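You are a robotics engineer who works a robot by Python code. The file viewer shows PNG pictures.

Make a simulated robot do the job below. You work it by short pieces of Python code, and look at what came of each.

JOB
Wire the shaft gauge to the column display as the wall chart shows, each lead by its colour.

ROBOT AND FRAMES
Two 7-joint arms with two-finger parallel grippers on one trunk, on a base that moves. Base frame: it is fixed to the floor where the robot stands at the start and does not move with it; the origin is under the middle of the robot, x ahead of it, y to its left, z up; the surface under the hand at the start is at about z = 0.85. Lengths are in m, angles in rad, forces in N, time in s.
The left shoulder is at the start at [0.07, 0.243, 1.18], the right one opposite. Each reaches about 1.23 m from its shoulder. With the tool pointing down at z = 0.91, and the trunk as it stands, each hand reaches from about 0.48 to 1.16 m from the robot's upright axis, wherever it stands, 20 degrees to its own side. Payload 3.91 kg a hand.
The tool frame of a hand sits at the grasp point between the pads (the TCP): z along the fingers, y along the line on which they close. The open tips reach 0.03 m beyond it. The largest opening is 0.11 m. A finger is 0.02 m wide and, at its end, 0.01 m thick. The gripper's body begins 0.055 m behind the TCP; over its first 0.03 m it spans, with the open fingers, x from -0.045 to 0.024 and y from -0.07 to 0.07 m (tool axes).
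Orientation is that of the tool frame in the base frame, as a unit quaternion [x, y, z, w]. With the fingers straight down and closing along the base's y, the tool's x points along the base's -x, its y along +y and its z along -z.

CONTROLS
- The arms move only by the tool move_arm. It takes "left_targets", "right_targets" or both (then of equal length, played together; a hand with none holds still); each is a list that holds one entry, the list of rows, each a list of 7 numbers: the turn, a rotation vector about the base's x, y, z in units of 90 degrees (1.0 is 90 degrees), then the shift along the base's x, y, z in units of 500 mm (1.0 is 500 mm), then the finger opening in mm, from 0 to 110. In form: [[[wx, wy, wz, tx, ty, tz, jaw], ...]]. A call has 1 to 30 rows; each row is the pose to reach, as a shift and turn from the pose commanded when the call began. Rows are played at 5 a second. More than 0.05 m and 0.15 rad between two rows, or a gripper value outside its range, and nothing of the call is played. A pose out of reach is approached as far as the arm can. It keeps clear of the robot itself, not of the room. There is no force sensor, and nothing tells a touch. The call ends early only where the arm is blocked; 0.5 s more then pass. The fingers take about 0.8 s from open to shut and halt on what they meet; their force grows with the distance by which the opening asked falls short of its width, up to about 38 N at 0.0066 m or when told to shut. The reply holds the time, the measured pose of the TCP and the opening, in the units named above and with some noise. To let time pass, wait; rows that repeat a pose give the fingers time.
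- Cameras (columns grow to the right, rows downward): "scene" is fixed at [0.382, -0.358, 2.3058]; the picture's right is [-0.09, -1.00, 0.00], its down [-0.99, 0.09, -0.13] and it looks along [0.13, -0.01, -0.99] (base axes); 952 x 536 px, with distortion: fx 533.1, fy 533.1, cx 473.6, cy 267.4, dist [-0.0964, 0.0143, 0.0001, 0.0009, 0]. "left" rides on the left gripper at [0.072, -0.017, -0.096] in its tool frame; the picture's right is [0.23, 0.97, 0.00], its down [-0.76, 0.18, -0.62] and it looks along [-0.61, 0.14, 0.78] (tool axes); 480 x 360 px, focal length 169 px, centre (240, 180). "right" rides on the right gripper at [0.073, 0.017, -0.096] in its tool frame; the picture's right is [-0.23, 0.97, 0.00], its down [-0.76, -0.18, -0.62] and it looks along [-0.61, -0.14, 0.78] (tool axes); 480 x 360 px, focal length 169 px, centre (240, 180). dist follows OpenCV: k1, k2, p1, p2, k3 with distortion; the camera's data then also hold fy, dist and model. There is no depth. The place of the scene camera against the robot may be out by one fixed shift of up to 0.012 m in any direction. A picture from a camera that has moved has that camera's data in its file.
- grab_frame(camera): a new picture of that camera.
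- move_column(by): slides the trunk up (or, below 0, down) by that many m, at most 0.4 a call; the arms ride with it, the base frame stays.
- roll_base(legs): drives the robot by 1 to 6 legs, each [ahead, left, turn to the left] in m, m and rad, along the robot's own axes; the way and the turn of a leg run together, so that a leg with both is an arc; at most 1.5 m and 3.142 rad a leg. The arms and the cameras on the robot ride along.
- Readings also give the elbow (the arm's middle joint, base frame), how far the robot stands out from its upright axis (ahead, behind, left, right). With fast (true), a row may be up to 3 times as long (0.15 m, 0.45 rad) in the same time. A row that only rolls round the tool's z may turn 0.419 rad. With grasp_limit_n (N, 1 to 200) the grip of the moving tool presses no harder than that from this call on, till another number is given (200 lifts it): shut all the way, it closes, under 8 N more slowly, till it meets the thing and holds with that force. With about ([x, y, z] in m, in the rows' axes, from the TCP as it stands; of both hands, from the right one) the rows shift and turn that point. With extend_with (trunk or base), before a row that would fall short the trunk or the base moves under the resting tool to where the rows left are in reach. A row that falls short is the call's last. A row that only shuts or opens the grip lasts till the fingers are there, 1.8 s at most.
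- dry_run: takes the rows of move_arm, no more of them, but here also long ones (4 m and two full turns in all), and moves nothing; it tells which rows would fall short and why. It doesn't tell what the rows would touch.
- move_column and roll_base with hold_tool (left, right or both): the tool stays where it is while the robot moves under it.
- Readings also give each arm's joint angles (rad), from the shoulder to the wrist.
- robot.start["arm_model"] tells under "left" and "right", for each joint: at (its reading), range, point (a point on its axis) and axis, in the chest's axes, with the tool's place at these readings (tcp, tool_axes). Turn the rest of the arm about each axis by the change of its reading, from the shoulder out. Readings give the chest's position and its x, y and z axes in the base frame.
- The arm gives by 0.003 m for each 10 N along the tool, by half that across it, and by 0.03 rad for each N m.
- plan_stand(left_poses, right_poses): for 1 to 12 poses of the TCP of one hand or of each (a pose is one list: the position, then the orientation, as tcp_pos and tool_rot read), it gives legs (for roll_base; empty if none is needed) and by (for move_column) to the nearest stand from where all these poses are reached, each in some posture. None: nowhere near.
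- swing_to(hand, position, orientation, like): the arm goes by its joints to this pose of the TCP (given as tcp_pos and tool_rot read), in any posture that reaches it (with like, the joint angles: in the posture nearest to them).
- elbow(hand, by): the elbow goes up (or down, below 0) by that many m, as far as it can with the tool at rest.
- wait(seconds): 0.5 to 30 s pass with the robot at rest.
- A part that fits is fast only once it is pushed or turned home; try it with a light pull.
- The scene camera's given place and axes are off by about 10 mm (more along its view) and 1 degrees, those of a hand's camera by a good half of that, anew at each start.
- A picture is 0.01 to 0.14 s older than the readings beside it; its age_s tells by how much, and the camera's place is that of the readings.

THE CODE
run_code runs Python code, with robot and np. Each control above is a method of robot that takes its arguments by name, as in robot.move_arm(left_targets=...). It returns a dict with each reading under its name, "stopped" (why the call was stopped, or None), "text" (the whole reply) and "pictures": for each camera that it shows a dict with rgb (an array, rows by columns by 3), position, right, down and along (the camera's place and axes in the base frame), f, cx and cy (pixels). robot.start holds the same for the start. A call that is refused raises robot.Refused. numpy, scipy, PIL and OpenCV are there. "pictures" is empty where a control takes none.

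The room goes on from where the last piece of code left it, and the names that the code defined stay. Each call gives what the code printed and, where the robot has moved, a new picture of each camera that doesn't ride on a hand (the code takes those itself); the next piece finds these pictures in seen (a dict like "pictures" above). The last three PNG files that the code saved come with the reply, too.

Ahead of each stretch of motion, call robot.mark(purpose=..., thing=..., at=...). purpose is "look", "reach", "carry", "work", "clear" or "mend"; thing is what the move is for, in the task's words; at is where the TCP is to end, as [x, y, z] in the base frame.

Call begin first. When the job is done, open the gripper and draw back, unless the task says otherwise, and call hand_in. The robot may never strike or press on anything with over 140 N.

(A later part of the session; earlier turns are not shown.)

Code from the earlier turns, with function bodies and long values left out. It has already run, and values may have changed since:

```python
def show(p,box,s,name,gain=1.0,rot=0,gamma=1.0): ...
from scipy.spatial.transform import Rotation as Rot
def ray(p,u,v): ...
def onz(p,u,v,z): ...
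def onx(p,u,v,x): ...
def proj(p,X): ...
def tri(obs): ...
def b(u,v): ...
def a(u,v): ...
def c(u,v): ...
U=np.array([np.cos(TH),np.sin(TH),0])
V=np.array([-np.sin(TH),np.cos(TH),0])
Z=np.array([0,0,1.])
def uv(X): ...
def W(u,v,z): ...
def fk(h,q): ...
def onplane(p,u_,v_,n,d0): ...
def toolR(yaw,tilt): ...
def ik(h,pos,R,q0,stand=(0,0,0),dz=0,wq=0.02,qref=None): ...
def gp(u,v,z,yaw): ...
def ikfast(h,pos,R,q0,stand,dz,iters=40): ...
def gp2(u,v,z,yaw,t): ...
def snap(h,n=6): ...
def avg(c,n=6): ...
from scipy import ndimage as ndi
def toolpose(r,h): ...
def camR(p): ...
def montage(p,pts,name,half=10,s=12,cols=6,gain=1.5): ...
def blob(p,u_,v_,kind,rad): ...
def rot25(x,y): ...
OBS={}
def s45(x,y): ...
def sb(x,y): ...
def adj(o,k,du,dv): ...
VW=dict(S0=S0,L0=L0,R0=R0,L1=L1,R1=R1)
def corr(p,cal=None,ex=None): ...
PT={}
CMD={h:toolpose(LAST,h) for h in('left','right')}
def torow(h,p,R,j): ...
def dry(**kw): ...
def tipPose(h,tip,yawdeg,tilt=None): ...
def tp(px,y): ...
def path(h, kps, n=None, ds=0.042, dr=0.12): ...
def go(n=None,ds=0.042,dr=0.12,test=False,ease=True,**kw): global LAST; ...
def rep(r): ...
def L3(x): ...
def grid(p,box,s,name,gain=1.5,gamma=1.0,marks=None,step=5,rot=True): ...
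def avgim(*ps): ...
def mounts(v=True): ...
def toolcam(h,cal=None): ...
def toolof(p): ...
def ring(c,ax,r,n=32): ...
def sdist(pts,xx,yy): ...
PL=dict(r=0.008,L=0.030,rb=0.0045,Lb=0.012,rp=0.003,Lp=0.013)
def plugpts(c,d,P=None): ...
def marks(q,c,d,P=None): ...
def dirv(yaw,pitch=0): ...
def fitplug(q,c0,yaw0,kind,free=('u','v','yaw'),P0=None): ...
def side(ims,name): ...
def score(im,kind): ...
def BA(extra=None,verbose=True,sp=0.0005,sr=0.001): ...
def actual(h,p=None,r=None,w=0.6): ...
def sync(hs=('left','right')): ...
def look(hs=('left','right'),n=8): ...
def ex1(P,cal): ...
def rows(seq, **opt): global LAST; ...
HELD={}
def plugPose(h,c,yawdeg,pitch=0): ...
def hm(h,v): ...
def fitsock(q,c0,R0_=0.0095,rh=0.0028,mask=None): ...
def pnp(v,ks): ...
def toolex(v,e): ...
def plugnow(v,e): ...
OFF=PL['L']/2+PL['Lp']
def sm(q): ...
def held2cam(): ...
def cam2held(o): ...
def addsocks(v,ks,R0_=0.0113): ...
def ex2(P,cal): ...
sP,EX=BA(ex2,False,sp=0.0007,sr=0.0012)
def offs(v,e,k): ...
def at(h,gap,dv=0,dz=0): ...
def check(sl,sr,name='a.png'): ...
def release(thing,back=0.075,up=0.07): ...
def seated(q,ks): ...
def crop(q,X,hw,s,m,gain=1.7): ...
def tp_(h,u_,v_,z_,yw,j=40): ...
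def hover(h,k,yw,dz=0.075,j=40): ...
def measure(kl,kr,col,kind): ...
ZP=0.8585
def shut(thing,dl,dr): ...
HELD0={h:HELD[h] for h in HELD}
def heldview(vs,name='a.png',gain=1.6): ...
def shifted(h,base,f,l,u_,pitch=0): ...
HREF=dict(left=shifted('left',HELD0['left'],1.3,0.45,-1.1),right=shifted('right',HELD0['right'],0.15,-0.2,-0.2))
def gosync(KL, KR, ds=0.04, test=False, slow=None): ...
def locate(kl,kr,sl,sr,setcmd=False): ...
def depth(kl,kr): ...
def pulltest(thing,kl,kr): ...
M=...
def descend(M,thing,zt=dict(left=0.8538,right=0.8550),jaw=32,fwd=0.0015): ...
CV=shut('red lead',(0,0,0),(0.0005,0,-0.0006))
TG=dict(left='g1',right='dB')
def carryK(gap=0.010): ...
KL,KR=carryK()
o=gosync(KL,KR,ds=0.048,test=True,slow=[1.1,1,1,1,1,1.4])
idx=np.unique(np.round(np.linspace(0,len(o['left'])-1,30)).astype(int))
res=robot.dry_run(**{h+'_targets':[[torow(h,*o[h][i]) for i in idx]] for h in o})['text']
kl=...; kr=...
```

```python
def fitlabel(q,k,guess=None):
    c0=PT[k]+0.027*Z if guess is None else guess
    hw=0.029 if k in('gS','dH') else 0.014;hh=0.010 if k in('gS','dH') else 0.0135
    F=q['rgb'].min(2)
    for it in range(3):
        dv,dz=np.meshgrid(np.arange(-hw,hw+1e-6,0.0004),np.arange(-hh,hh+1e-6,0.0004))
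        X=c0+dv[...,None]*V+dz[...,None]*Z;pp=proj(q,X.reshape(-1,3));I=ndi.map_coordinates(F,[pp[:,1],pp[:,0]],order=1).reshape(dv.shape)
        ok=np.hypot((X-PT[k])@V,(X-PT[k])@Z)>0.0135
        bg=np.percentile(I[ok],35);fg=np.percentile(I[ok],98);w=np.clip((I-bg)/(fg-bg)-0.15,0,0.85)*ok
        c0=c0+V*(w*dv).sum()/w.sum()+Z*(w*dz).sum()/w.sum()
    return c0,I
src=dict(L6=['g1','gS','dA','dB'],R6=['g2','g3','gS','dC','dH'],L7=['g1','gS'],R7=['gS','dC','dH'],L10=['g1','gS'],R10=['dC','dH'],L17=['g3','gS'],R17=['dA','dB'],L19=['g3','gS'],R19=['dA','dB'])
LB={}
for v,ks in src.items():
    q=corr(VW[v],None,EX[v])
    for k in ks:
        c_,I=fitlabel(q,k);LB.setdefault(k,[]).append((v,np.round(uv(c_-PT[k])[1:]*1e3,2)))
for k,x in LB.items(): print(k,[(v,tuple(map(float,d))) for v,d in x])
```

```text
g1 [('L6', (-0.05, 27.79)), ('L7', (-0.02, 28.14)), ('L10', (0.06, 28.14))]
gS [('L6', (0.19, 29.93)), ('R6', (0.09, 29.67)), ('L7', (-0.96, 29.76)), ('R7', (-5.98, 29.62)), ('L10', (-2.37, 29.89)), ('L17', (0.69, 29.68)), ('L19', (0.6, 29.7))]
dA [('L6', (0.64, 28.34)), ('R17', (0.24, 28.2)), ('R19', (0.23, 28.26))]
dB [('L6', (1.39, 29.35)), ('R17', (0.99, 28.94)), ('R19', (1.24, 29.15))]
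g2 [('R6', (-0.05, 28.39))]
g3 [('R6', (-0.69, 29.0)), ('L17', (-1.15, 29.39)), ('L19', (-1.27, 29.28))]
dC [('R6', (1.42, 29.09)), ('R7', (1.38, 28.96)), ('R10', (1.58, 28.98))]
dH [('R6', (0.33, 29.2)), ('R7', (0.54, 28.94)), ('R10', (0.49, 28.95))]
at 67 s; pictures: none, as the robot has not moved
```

```python
for k,d in dict(g1=(0,28.1),g2=(-0.2,28.55),g3=(-1.1,29.25),dA=(0.3,28.25),dB=(1.15,29.1),dC=(1.45,29.0),dH=(0.48,29.0)).items(): PT['l'+k]=PT[k]+W(0,d[0]*1e-3,d[1]*1e-3)
def observe(v,ks,vb=False):
    q=corr(VW[v]);O={}
    for k in ks:
        if k[0]=='l': c_,_=fitlabel(q,k[1:],PT[k])
        else: c_=fitsock(q,PT[k],0.0113)[0]
        O[k]=tuple(proj(q,c_))
        if vb: print('   ',k,np.round(uv(c_-PT[k])*1e3,1))
    OBS[v]=O;e,res=pnp(v,ks);EX[v]=e;h=VW[v]['cam'];t,R=toolex(v,e)
    print(v,'pnp res',np.round(np.abs(res).max(),2),'tool-cmd mm',np.round(uv(t-CMD[h][0])*1e3,2),'rot',np.round(uv(Rot.from_matrix(R@CMD[h][1].T).as_rotvec()),4))
    tip,d_=offs(v,e,TG[h]);return uv(tip-PT[TG[h]]),(t,R)
def overlay(kl,kr,name='a.png',gain=1.6):
    ims=[]
    for v in(kl,kr):
        q=corr(VW[v],None,EX[v]);ims.append(grid(q,(215,135,275,205),13,None,gain,0.9,marks=marks(q,*plugnow(v,EX[v]))[:2]+sm(q)))
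    side(ims,name)
def check(sl,sr,name='a.png'):
    kl,kr=look();observe(kl,sl);observe(kr,sr);overlay(kl,kr,name);return kl,kr
SL,SR=['lg2','lg3','gS'],['ldA','ldH','dH']
el,pl_=observe(kl,SL,True);er,pr_=observe(kr,SR,True);overlay(kl,kr,'b.png')
assert all(abs(e[1])<0.005 and abs(e[2])<0.005 and e[0]<-0.006 for e in(el,er))
CMD['left'],CMD['right']=pl_,pr_
robot.mark(purpose='work',thing='red lead',at=L3(at('right',-0.0105)[0]))
r=rows({h:[at(h,g,0,-0.0003) for g in(0.006,0.003,0.001,-0.0015,-0.004,-0.007)] for h in TG})
kl,kr=check(SL,SR)
```

```text
lg2 [ 0.  -0.6  0.4]
    lg3 [-0.   0.1  0.1]
    gS [ 0.  -0.1  0.1]
L25 pnp res 0.32 tool-cmd mm [-0.4  -0.5   0.05] rot [-0.0052  0.0009 -0.0038]
L25 g1 pin tip - socket (u,v,z) mm [-10.42   0.23   1.02] dir [ 1.    -0.004 -0.001]
    ldA [0.  0.1 1.6]
    ldH [0.  0.6 1.6]
    dH [-0.   0.2  1.8]
R25 pnp res 0.18 tool-cmd mm [ 0.77  0.44 -0.12] rot [ 0.0057  0.0024 -0.0045]
R25 dB pin tip - socket (u,v,z) mm [-10.29   0.41   0.79] dir [ 1.    -0.005 -0.002]
left tcp(uvz) [ 0.7612 -0.2555  0.9197] err mm [-1.1  0.1  0.6] rot [0.005 0.004 0.007] jaw 0.0125 q [1.288, 0.183, -1.785, 1.079, 0.991, -0.986, 1.169] elb [0.37 0.11 1.28]
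right tcp(uvz) [ 0.7597 -0.6343  0.919 ] err mm [-2.8 -0.2  1.5] rot [-0.001  0.003  0.004] jaw 0.0123 q [1.377, 0.761, -1.946, 1.21, 1.248, -0.63, 0.707] elb [ 0.25 -0.79  1.35]
clock 68.1 chest z 1.4381
L26 cam-derived tcp [ 0.7608 -0.2559  0.9187] vs cmd mm [-1.5 -0.3 -0.5] [0.0051 0.003  0.0066]
R26 cam-derived tcp [ 0.7597 -0.6337  0.9182] vs cmd mm [-2.8  0.4  0.6] [-0.0017  0.0027  0.0031]
L26 pnp res 0.39 tool-cmd mm [-2.88 -0.16 -0.02] rot [0.0035 0.0036 0.0073]
L26 g1 pin tip - socket (u,v,z) mm [ 4.03  0.19 -0.45] dir [ 1.     0.007 -0.004]
R26 pnp res 0.34 tool-cmd mm [-3.22 -0.37  0.07] rot [-0.0022  0.002   0.0027]
R26 dB pin tip - socket (u,v,z) mm [ 3.74 -0.32 -0.3 ] dir [ 1.     0.003 -0.002]
at 68 s; pictures: scene, b.png, a.png
```

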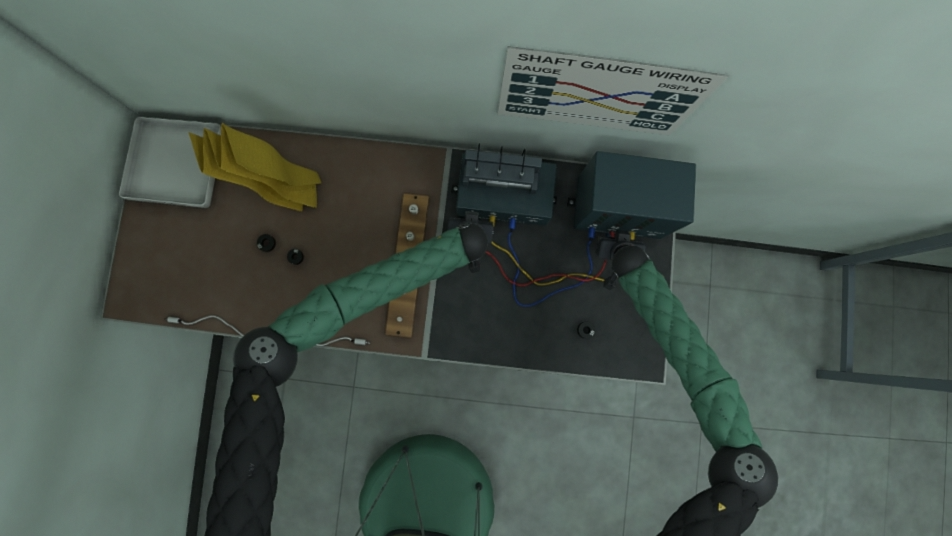

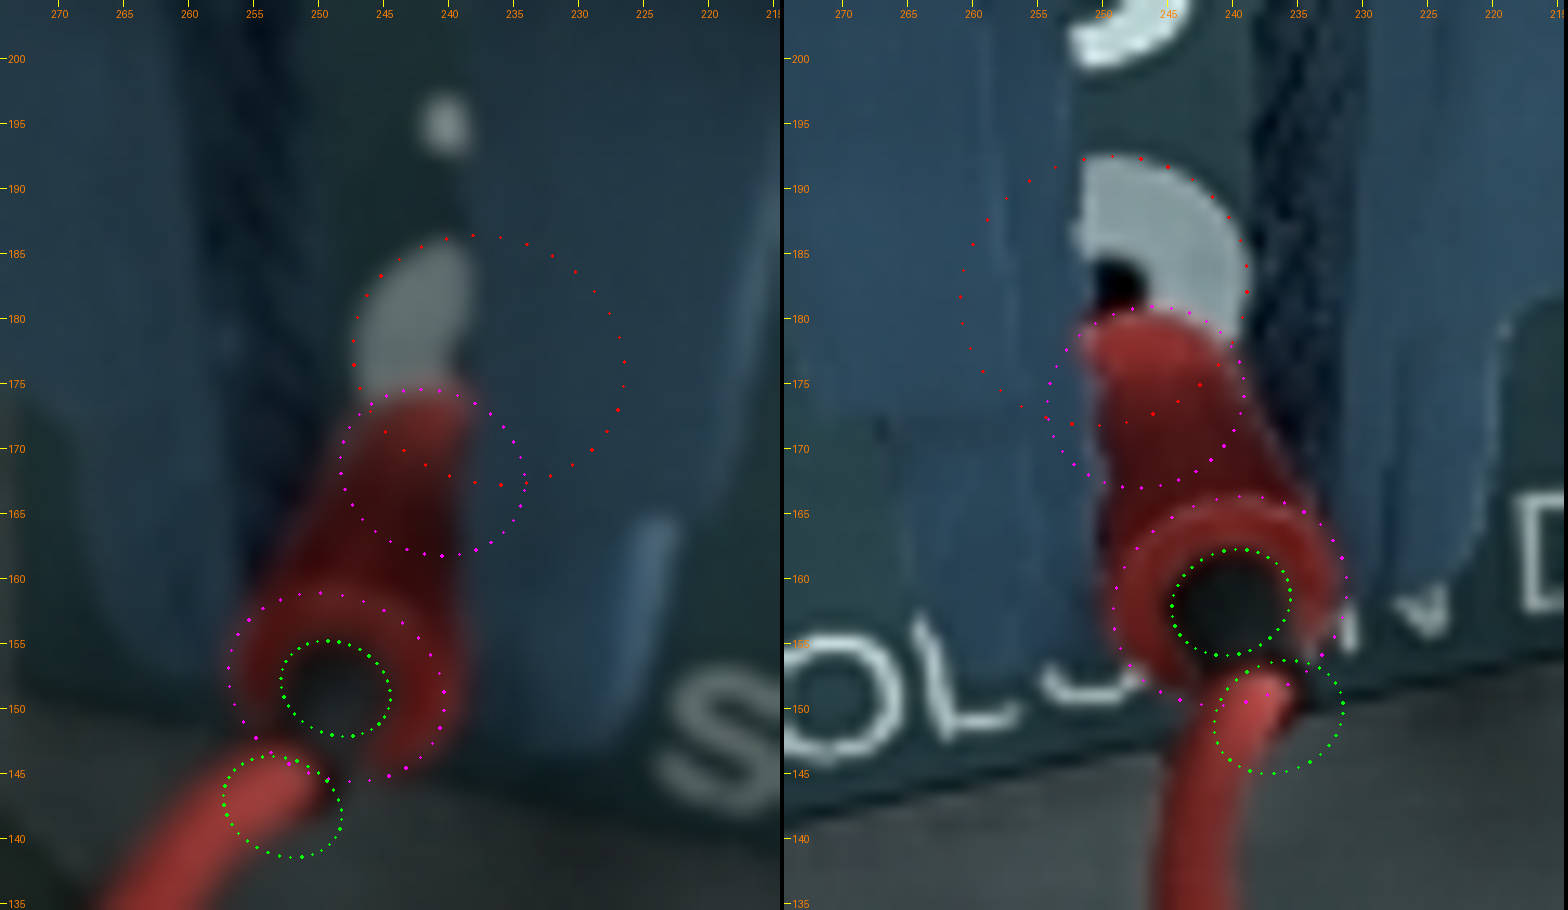

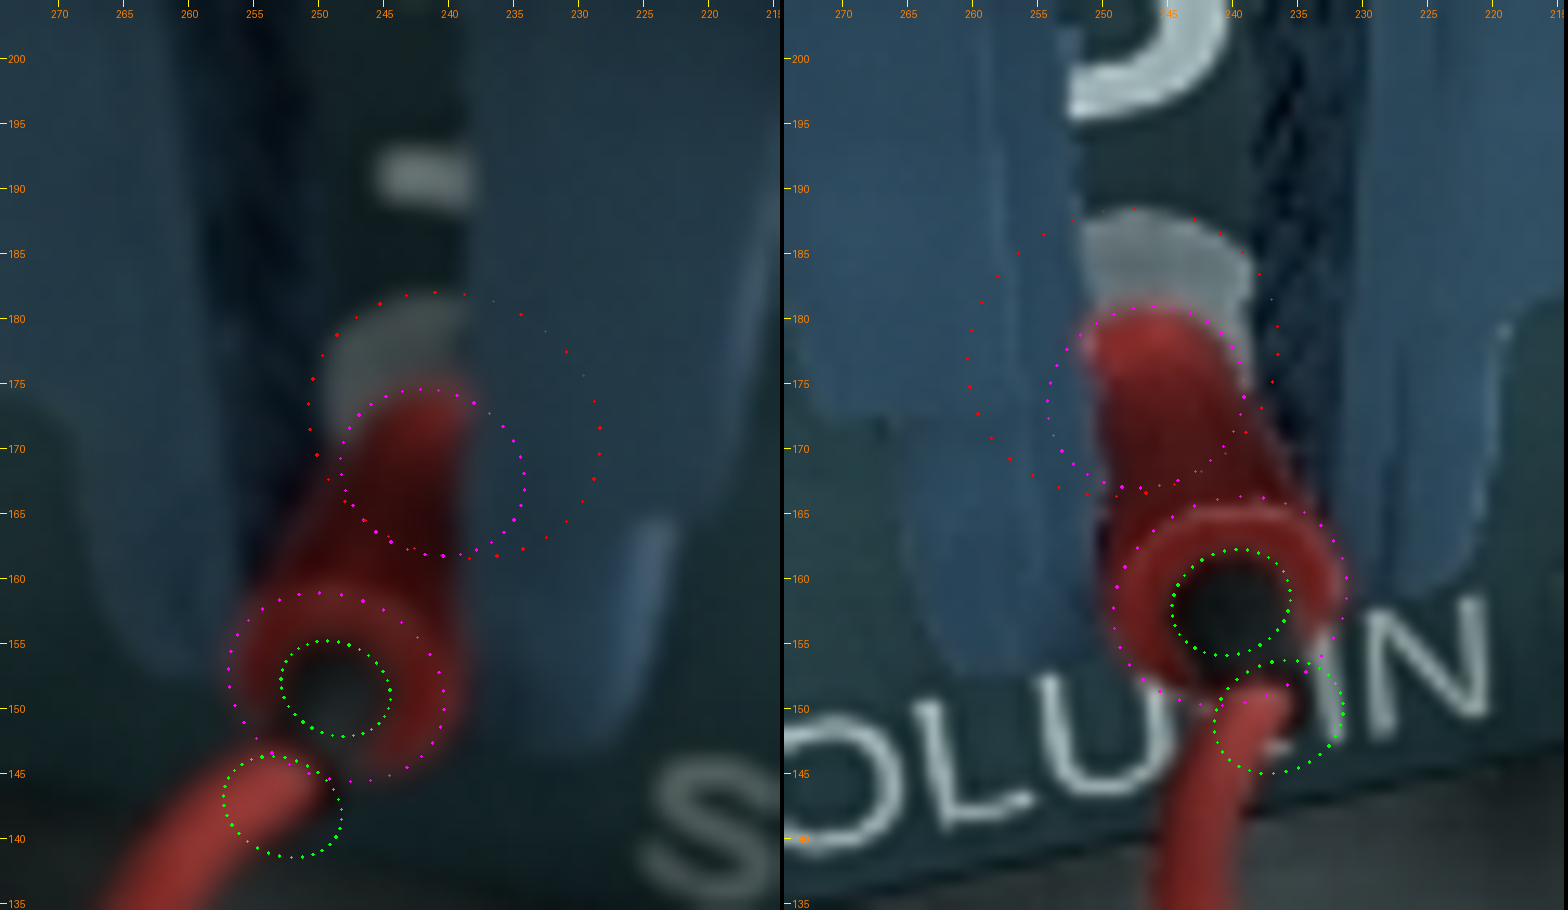

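```python
r=rows({h:[at(h,g,0,-0.0005) for g in(-0.010,-0.013,-0.0155,-0.0175,-0.019)] for h in TG})
kl,kr=check(SL,SR)
```

```text
left tcp(uvz) [ 0.7674 -0.2557  0.919 ] err mm [-6.9 -0.1  0.1] rot [0.012 0.014 0.005] jaw 0.0125 q [1.281, 0.162, -1.775, 1.026, 1.018, -0.986, 1.124] elb [0.37 0.1  1.28]
right tcp(uvz) [ 0.7669 -0.6338  0.9187] err mm [-7.6  0.3  1.4] rot [0.    0.015 0.004] jaw 0.0124 q [1.367, 0.737, -1.934, 1.162, 1.297, -0.641, 0.654] elb [ 0.26 -0.78  1.34]
clock 69.3 chest z 1.4394
L27 cam-derived tcp [ 0.767  -0.2568  0.9192] vs cmd mm [-7.3 -1.2  0.3] [0.0128 0.0149 0.0076]
R27 cam-derived tcp [ 0.7662 -0.6341  0.9188] vs cmd mm [-8.3 -0.   1.4] [0.0009 0.0153 0.0029]
L27 pnp res 0.45 tool-cmd mm [-8.86 -0.2   0.67] rot [0.009  0.0168 0.0087]
L27 g1 pin tip - socket (u,v,z) mm [ 9.71  0.35 -0.44] dir [ 1.     0.009 -0.017]
R27 pnp res 0.36 tool-cmd mm [-8.73 -0.44  0.16] rot [-0.003   0.0152  0.003 ]
R27 dB pin tip - socket (u,v,z) mm [ 9.91 -0.4  -0.89] dir [ 1.     0.003 -0.015]
at 69 s; pictures: scene, a.png
```

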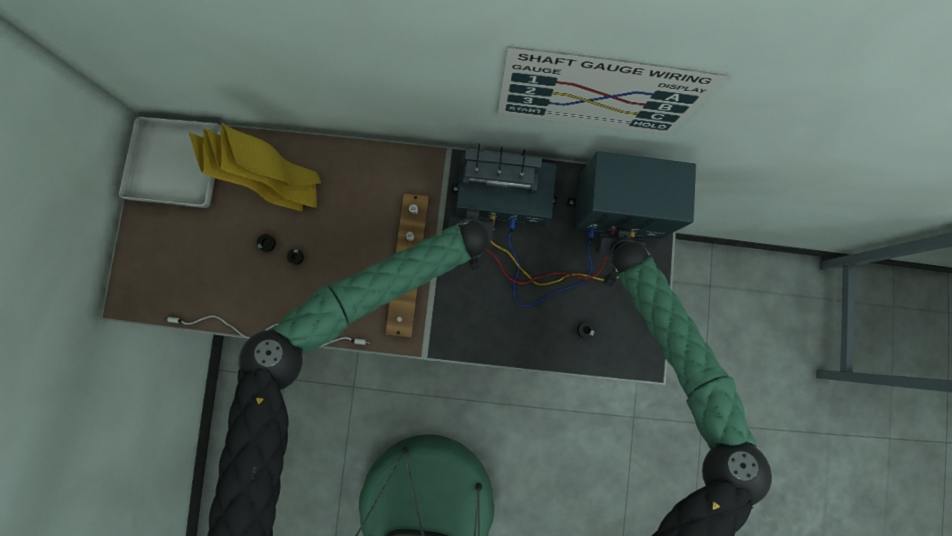

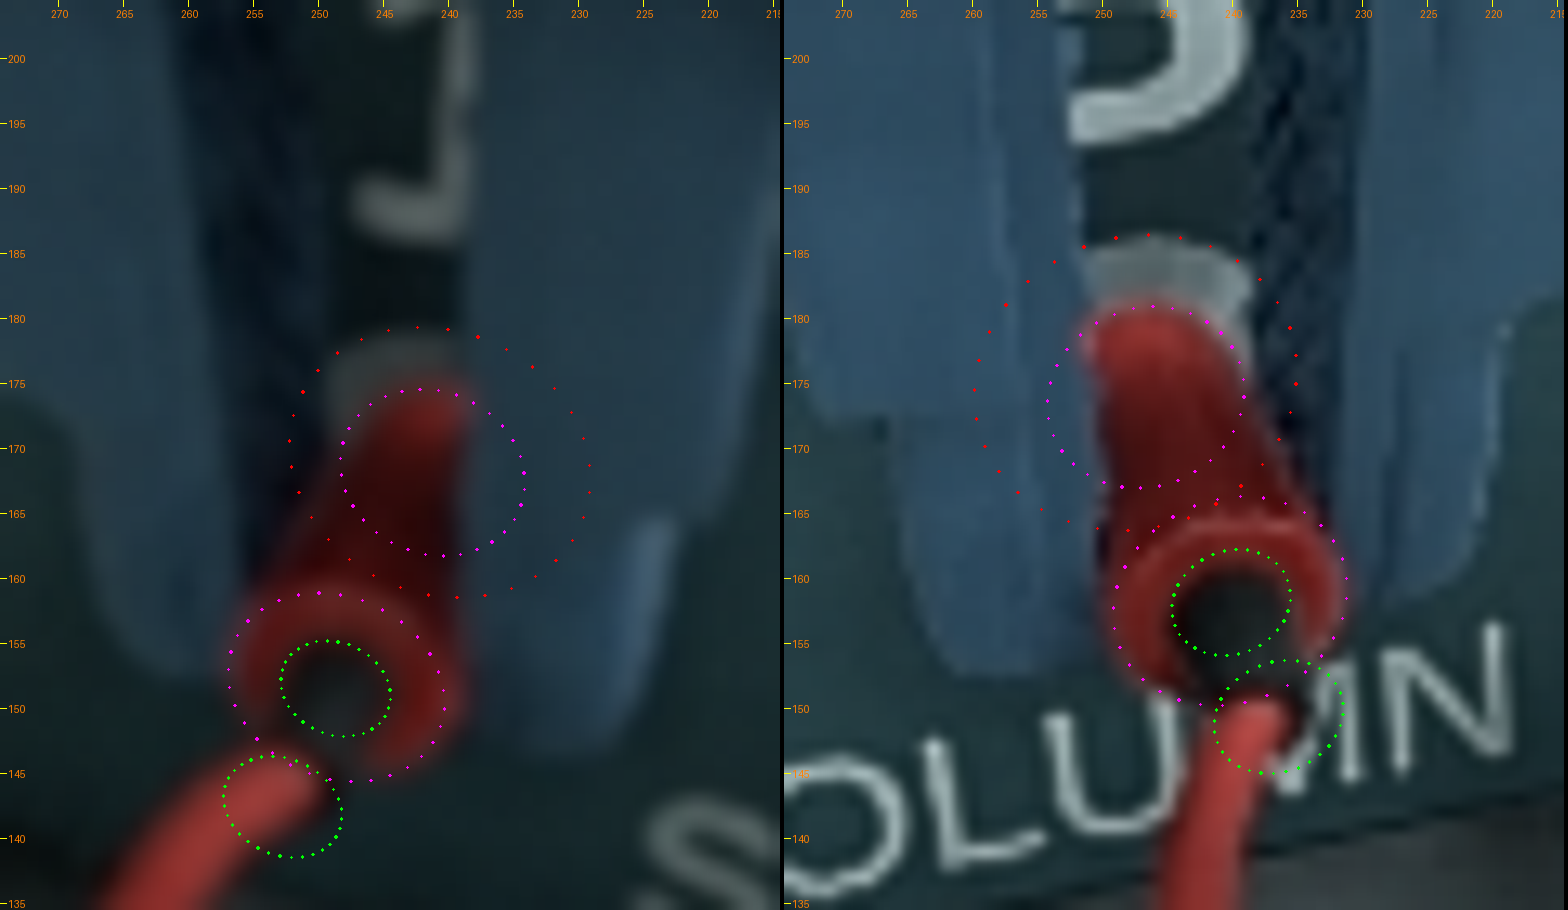

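```python
r=rows(dict(left=[at('left',g,0,-0.0005) for g in(-0.0195,-0.0200)],right=[at('right',-0.0195,0,0.0005),at('right',-0.021,0,0.0005)]))
kl,kr=check(SL,SR)
side([grid(VW[v],(232,168,262,194),16,None,1.8,0.9) for v in('R11','R19',kr)],'b.png')
```

```text
left tcp(uvz) [ 0.7675 -0.2557  0.919 ] err mm [-7.8 -0.1  0.1] rot [0.012 0.016 0.007] jaw 0.0125 q [1.279, 0.161, -1.773, 1.023, 1.021, -0.988, 1.121] elb [0.37 0.09 1.28]
right tcp(uvz) [ 0.7682 -0.6342  0.918 ] err mm [-8.3 -0.1 -0.3] rot [-0.001  0.021  0.001] jaw 0.0124 q [1.365, 0.731, -1.93, 1.148, 1.309, -0.646, 0.641] elb [ 0.27 -0.78  1.34]
clock 70.1 chest z 1.4386
L28 cam-derived tcp [ 0.767  -0.2568  0.9193] vs cmd mm [-8.3 -1.2  0.3] [0.0135 0.0165 0.0083]
R28 cam-derived tcp [ 0.7672 -0.6349  0.9188] vs cmd mm [-9.3 -0.8  0.5] [0.0006 0.022  0.0046]
L28 pnp res 0.45 tool-cmd mm [-9.81 -0.23  0.73] rot [0.0095 0.0185 0.0095]
L28 g1 pin tip - socket (u,v,z) mm [ 9.72  0.36 -0.44] dir [ 1.     0.01  -0.018]
R28 pnp res 0.45 tool-cmd mm [-8.89 -0.58 -1.11] rot [-0.0033  0.0215  0.0049]
R28 dB pin tip - socket (u,v,z) mm [11.6  -0.48 -1.39] dir [ 1.     0.005 -0.022]
at 70 s; pictures: scene, a.png, b.png
```

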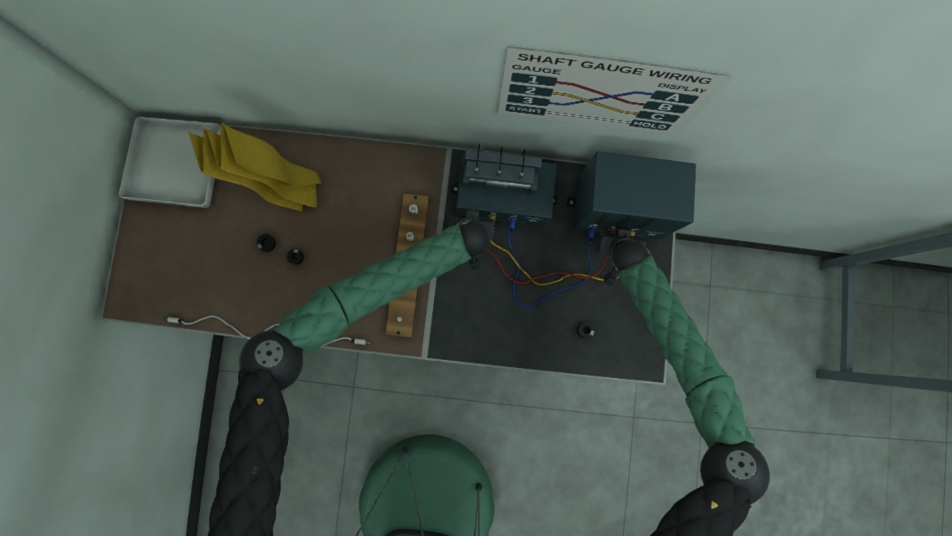

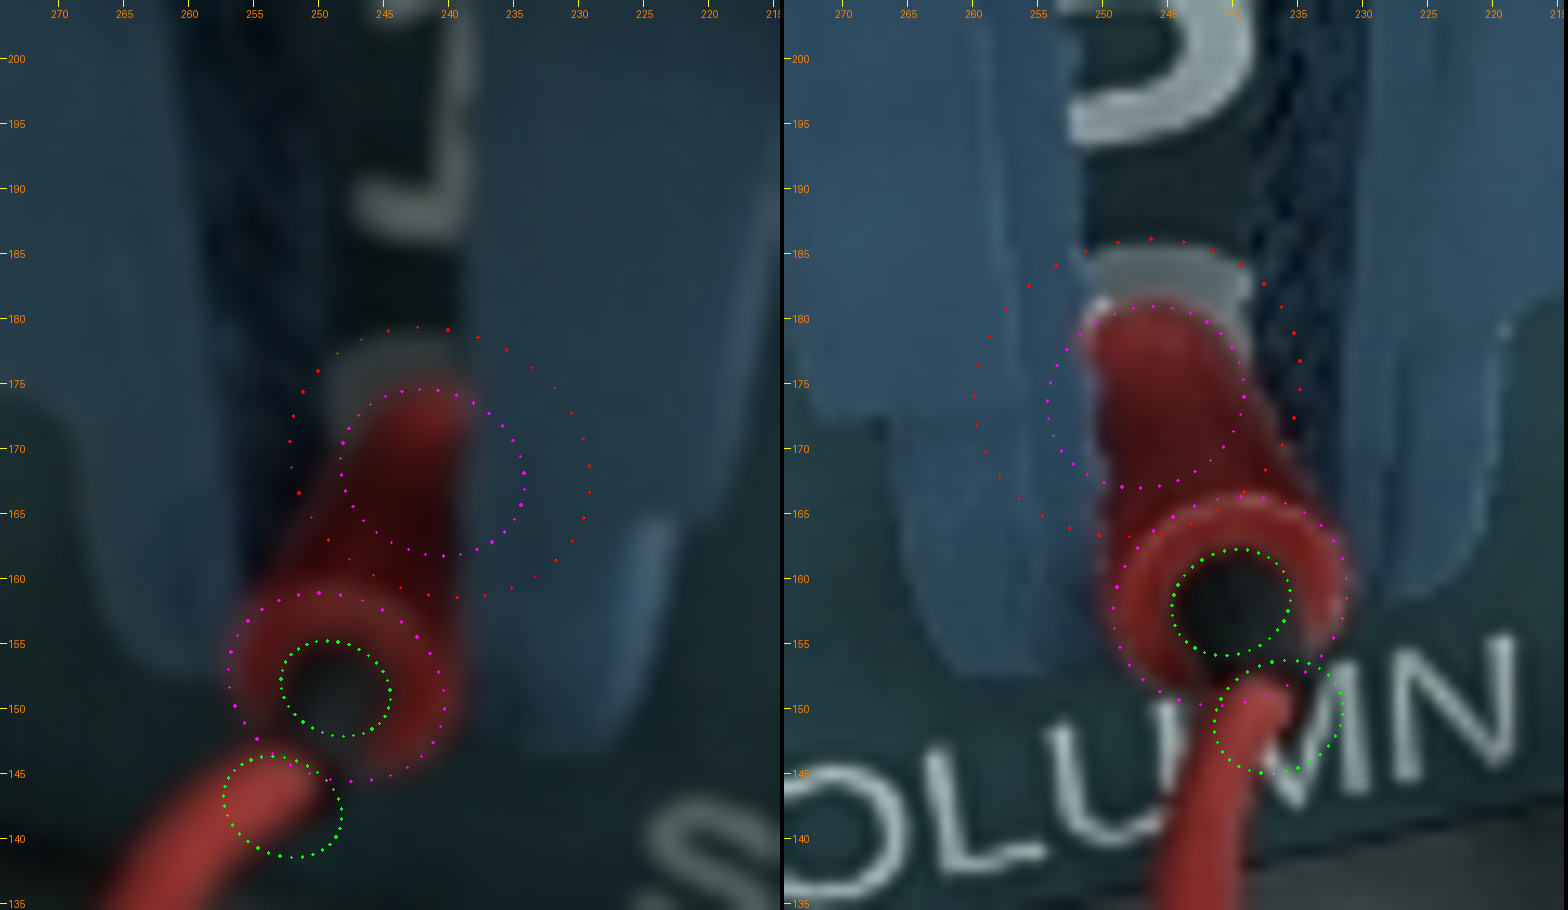

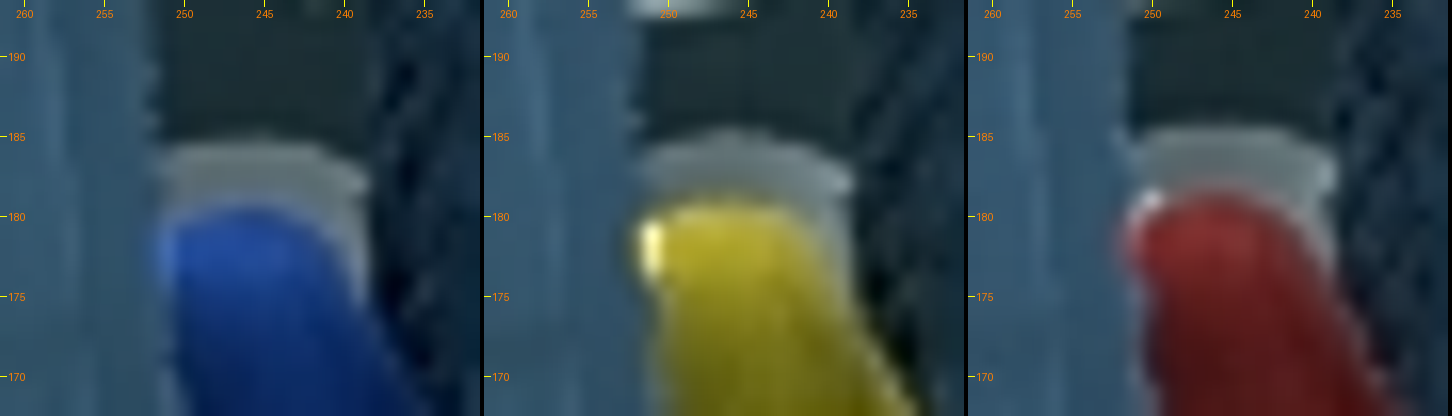

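```python
def pulltest(thing,kl,kr):
    d0=depth(kl,kr);o={}
    for v in(kl,kr):
        h=VW[v]['cam'];c_,d_=plugnow(v,EX[v]);o[h]=uv(c_+OFF*d_-PT[TG[h]])
    robot.mark(purpose='work',thing=thing,at=L3(at('right',-d0['right']+0.0015)[0]))
    rows({h:[at(h,-d0[h]-0.003,0,o[h][2]),at(h,-d0[h]+0.0015,0,o[h][2])] for h in TG})
    a_,b_=check(SL,SR,'c.png');d1=depth(a_,b_);print(d0,d1)
    return all(d1[h]>d0[h]-0.0006 for h in TG)
ok=pulltest('red lead',kl,kr)
if ok:
    release('red lead');kl,kr=look()
    show(VW[kl],(0,0,480,260),3,'l.png',1.5,180);show(VW[kr],(0,0,480,260),3,'r.png',1.5,180)
    ql,qr=corr(VW[kl]),corr(VW[kr])
    side([crop(ql,PT['g1']-0.01*U,30,12,seated(ql,['g1'])),crop(qr,PT['dB']-0.01*U,30,12,seated(qr,['dB']))],'a.png')
```

```text
left tcp(uvz) [ 0.7666 -0.2555  0.9183] err mm [ 3.1  0.  -0.7] rot [ 0.004 -0.004  0.006] jaw 0.0125 q [1.285, 0.182, -1.777, 1.072, 0.979, -0.984, 1.168] elb [0.37 0.1  1.28]
right tcp(uvz) [ 0.7681 -0.6342  0.9174] err mm [ 2.5 -0.1  1. ] rot [-0.004 -0.001 -0.001] jaw 0.0124 q [1.37, 0.754, -1.934, 1.194, 1.244, -0.63, 0.703] elb [ 0.26 -0.79  1.34]
clock 70.9 chest z 1.4379
L29 cam-derived tcp [ 0.766 -0.256  0.919] vs cmd mm [ 2.5 -0.4 -0. ] [ 0.0051 -0.0035  0.0065]
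R29 cam-derived tcp [ 0.7676 -0.6343  0.9184] vs cmd mm [ 2.  -0.2  1.9] [-0.0035 -0.0004  0.0012]
L29 pnp res 0.45 tool-cmd mm [ 1.54 -0.03 -0.  ] rot [ 0.0048 -0.0029  0.0081]
L29 g1 pin tip - socket (u,v,z) mm [ 9.82  0.39 -0.33] dir [1.    0.008 0.003]
R29 pnp res 0.4 tool-cmd mm [ 1.68 -0.39  0.1 ] rot [-0.0033 -0.001   0.0014]
R29 dB pin tip - socket (u,v,z) mm [11.81 -0.42 -1.26] dir [1.    0.001 0.001]
{'left': 0.00971948649214194, 'right': 0.011601451619396708} {'left': 0.009824798487836984, 'right': 0.011808611914535286}
left tcp(uvz) [ 0.7643 -0.256   0.9198] err mm [-0.3 -0.4  0.8] rot [0.003 0.002 0.005] jaw 0.0362 q [1.285, 0.182, -1.773, 1.073, 0.986, -0.988, 1.162] elb [0.37 0.1  1.28]
right tcp(uvz) [ 0.7655 -0.634   0.9157] err mm [-1.1  0.1 -0.7] rot [-0.003 -0.003  0.001] jaw 0.0361 q [1.368, 0.754, -1.932, 1.196, 1.244, -0.628, 0.705] elb [ 0.26 -0.79  1.34]
clock 71.5 chest z 1.4384
left tcp(uvz) [ 0.689  -0.2557  0.9894] err mm [ 0.4 -0.1  0.4] rot [0.001 0.    0.003] jaw 0.0402 q [1.361, 0.3, -1.787, 1.407, 0.941, -1.121, 1.339] elb [0.37 0.17 1.32]
right tcp(uvz) [ 0.6904 -0.6343  0.9868] err mm [-0.2 -0.2  0.4] rot [-0.001 -0.003  0.002] jaw 0.0401 q [1.471, 0.923, -1.957, 1.511, 1.11, -0.728, 0.867] elb [ 0.2  -0.85  1.39]
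clock 73.0 chest z 1.4402
L30 cam-derived tcp [ 0.6883 -0.2567  0.9877] vs cmd mm [-0.2 -1.1 -1.3] [0.004  0.0003 0.0034]
R30 cam-derived tcp [ 0.6901 -0.6333  0.9876] vs cmd mm [-0.5  0.8  1.1] [ 0.     -0.0038  0.0014]
at 73 s; pictures: scene, l.png, r.png, a.png
```

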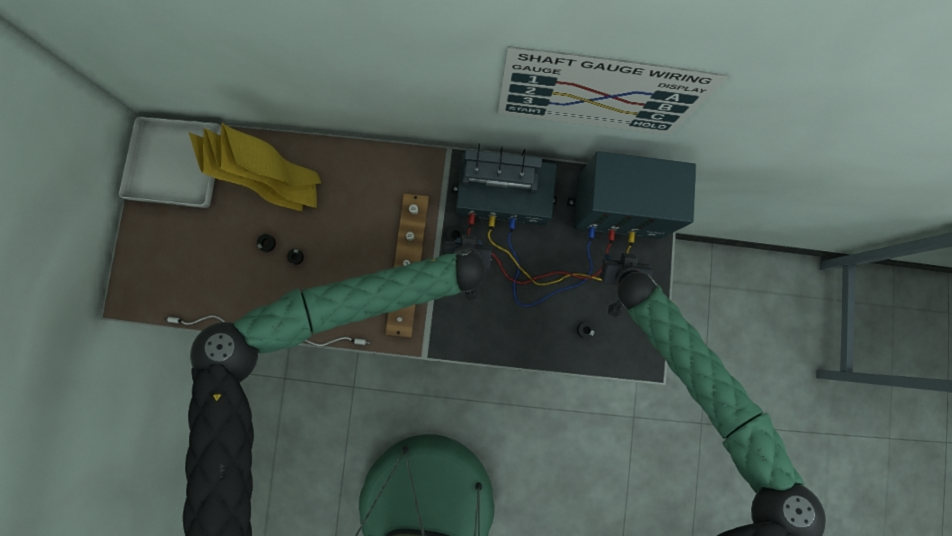

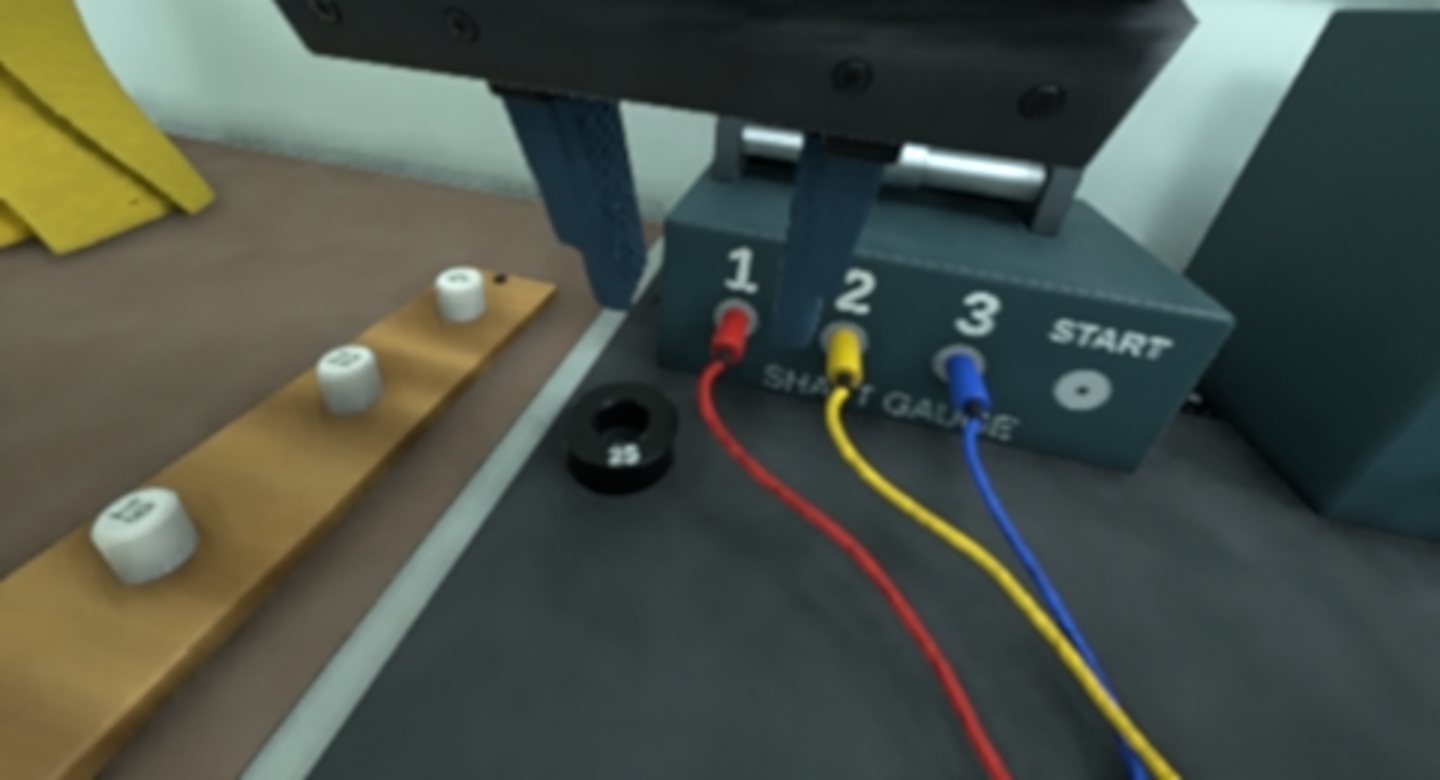

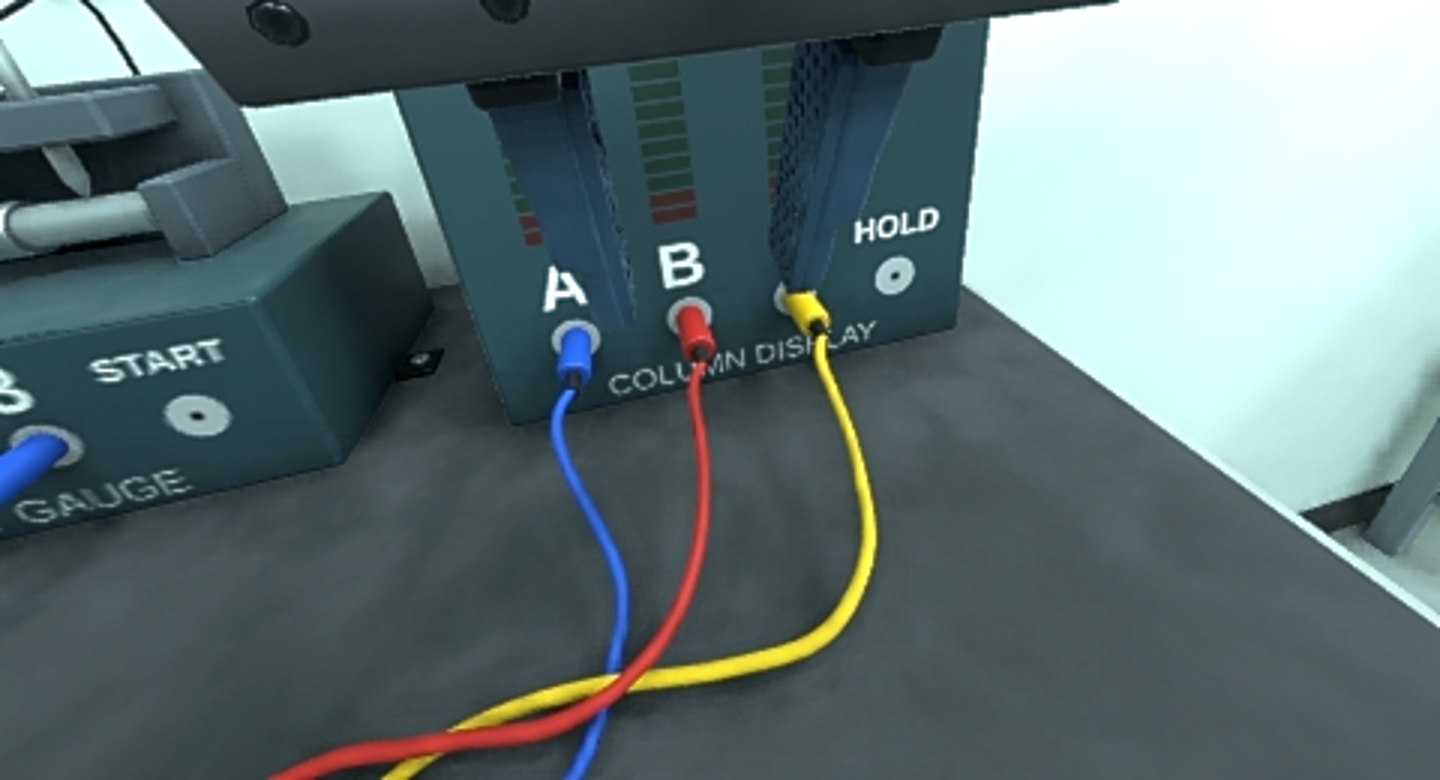

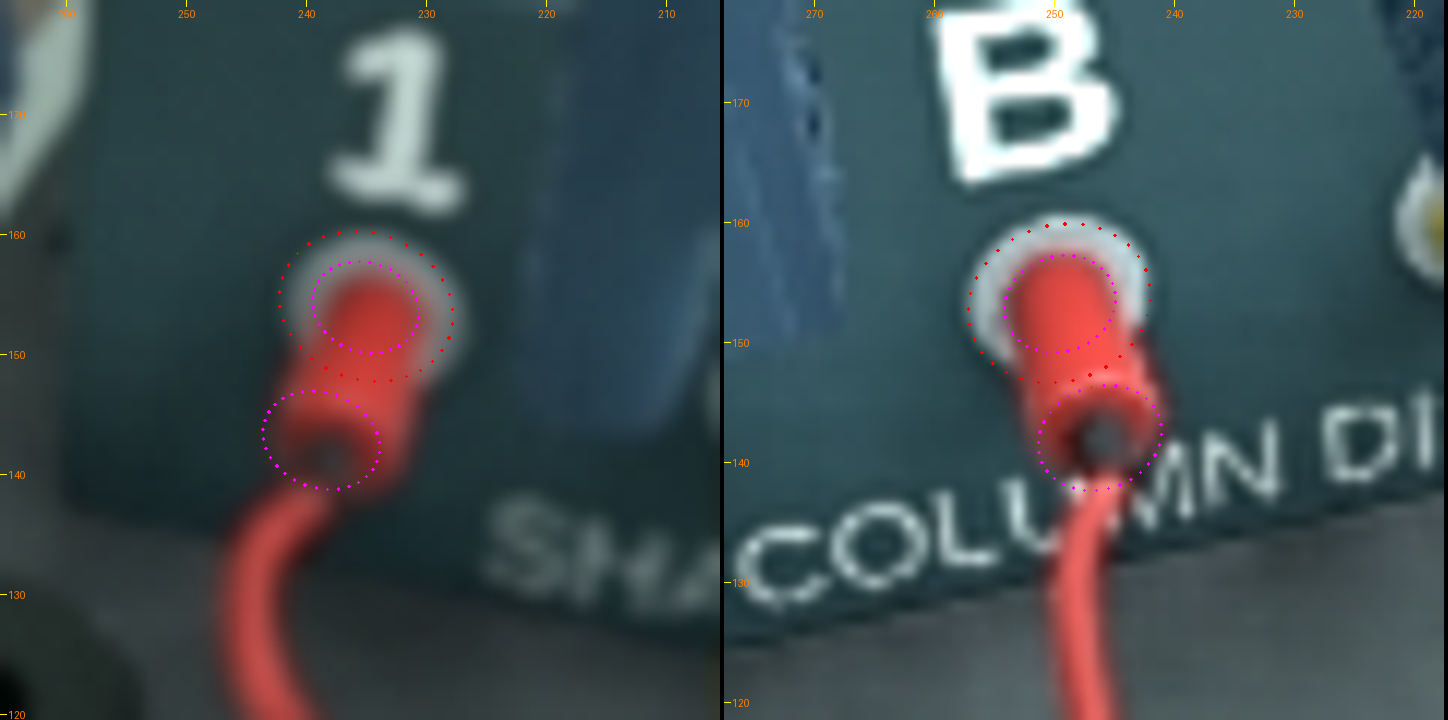

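```python
sync()
KL=[tp_('left',.59,-.08,1.02,15),tp_('left',.44,.34,1.01,72),hover('left','wL',90)]
KR=[tp_('right',.60,-.50,1.02,-15),tp_('right',.45,-.14,1.0,-70),hover('right','wR',-90)]
o=gosync(KL,KR,ds=0.046,test=True,slow=[1,1,1.1])
XL=[hover('left','wL',90,0),hover('left','wL',88,0.09),tp_('left',.48,.32,1.075,73),tp_('left',.56,-.1,1.09,33),tp_('left',.62,-.39,1.05,5),tp_('left',.79,-.42,.894,0)]
XR=[hover('right','wR',-90,0),hover('right','wR',-87,0.09),tp_('right',.48,-.15,1.075,-73),tp_('right',.56,-.5,1.09,-33),tp_('right',.62,-.73,1.05,-5),tp_('right',.79,-.744,.894,0)]
print(robot.dry_run(left_targets=[[torow('left',*k) for k in KL+XL]],right_targets=[[torow('right',*k) for k in KR+XR]])['text'])
ims=[]
PW=dict(PL,rp=0.00175,Lp=0.014)
for v,k,yw in(('L14','wL',90),('L22','wL',90),('R22','wR',-90)):
    q=corr(VW[v]);c_,y_,P_=fitplug(q,np.r_[PT[k][:2],ZP],np.radians(yw),'w',('u','v','yaw','r','L'),PW);print(v,k,uv(c_),np.degrees(y_),P_)
    ims.append(crop(q,c_,28,9,marks(q,c_,dirv(y_),PW),1.2))
side(ims,'a.png')
```

```text
20 every row is in reach
plug distance [0.38 0.39 0.4  0.41 0.42 0.43 0.43 0.44 0.45 0.45 0.46 0.46 0.47 0.48
 0.48 0.49 0.5  0.51 0.52 0.52]
every row is in reach
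L14 wL [-10.9485   2.3747   0.8585] 170.7643329271269 {'r': np.float64(0.015078531745870169), 'L': np.float64(22.98197749618242), 'rb': 0.0035, 'Lb': 0.012, 'rp': 0.00175, 'Lp': 0.014}
L22 wL [0.4164 0.53   0.8585] 90.7555555640829 {'r': np.float64(0.0060909968095425706), 'L': np.float64(0.02710652232020514), 'rb': 0.0035, 'Lb': 0.012, 'rp': 0.00175, 'Lp': 0.014}
R22 wR [ 0.4192 -0.0026  0.8585] -89.0024939573466 {'r': np.float64(0.005681763034881252), 'L': np.float64(0.019101861793866824), 'rb': 0.0035, 'Lb': 0.012, 'rp': 0.00175, 'Lp': 0.014}
at 73 s; pictures: scene, a.png
```

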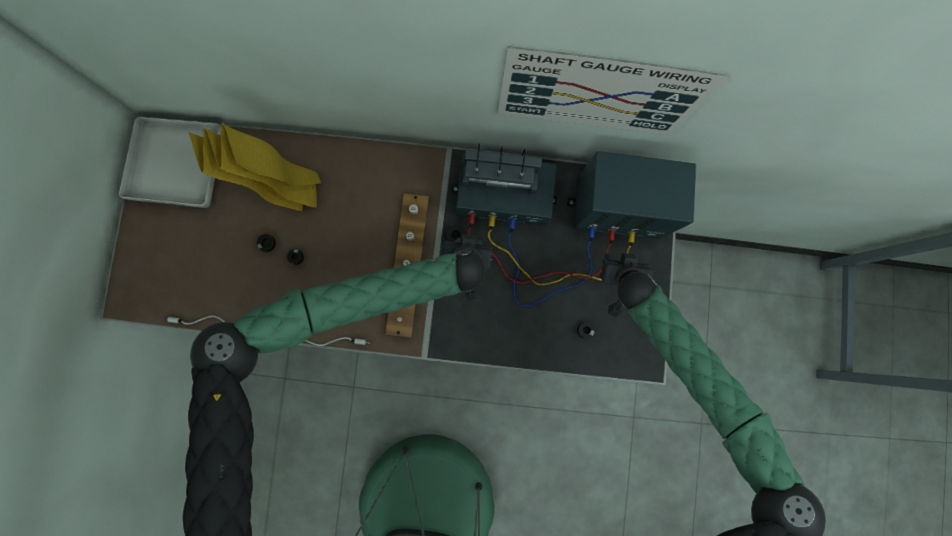

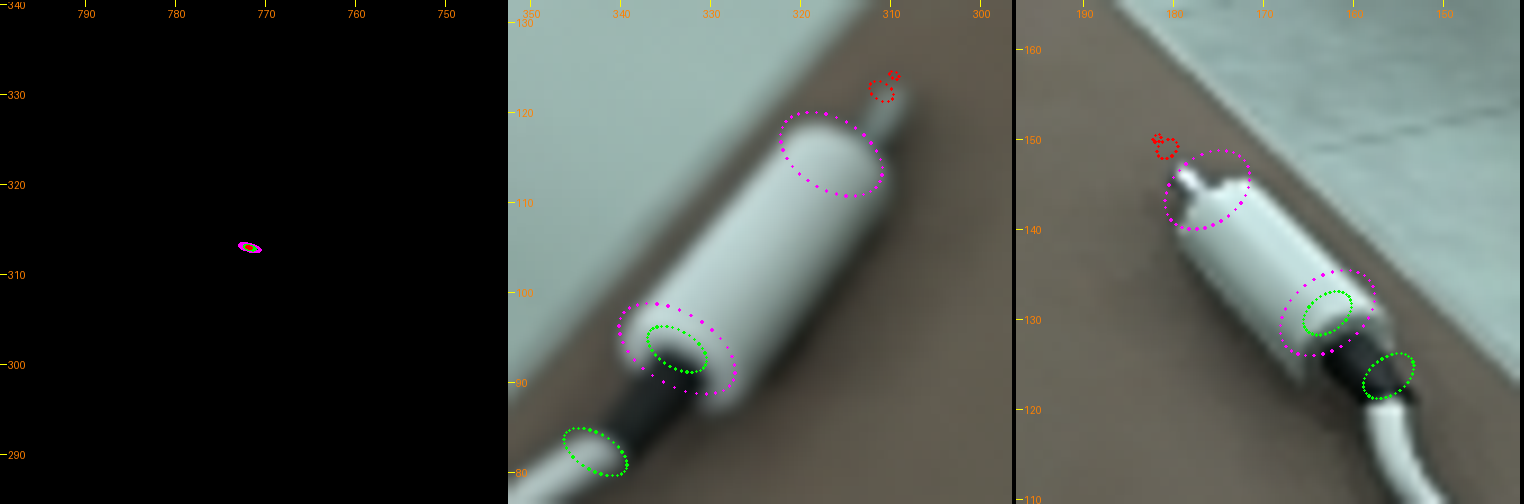

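```python
robot.mark(purpose='reach',thing='white lead',at=L3(KR[-1][0]))
r=gosync(KL,KR,ds=0.046,slow=[1,1,1.1])
kl,kr=look();HV=(kl,kr)
ims=[]
for v,k,yw in((kl,'wL',90),(kr,'wR',-90)):
    q=corr(VW[v]);c_=np.r_[PT[k][:2],ZP];print(uv(c_));ims.append(crop(q,c_,30,13,marks(q,c_,dirv(np.radians(yw)),PW),1.2))
side(ims,'a.png')
show(VW[kl],(0,0,480,260),2.5,'l.png',1.3,180);show(VW[kr],(0,0,480,260),2.5,'r.png',1.3,180)
```

```text
left tcp(uvz) [0.4164 0.5134 0.959 ] err mm [-1.2  0.3  0. ] rot [-0.003  0.003  0.003] jaw 0.0402 q [1.285, 1.358, -1.82, 1.721, 0.979, -1.278, 2.166] elb [-0.    0.56  1.39]
right tcp(uvz) [0.4212 0.0175 0.9586] err mm [ 0.3 -0.3  0.1] rot [ 0.008  0.005 -0.   ] jaw 0.0401 q [1.077, -0.024, -1.581, 1.428, 1.028, -1.979, 3.028] elb [ 0.33 -0.39  1.18]
clock 78.1 chest z 1.4396
L31 cam-derived tcp [0.4169 0.514  0.9595] vs cmd mm [-0.8  0.9  0.5] [-0.0007  0.0033  0.002 ]
R31 cam-derived tcp [0.4202 0.0165 0.9581] vs cmd mm [-0.7 -1.3 -0.4] [ 0.0071  0.0063 -0.0016]
[0.4176 0.5262 0.8585]
[0.4209 0.0038 0.8585]
at 78 s; pictures: scene, a.png, l.png, r.png
```

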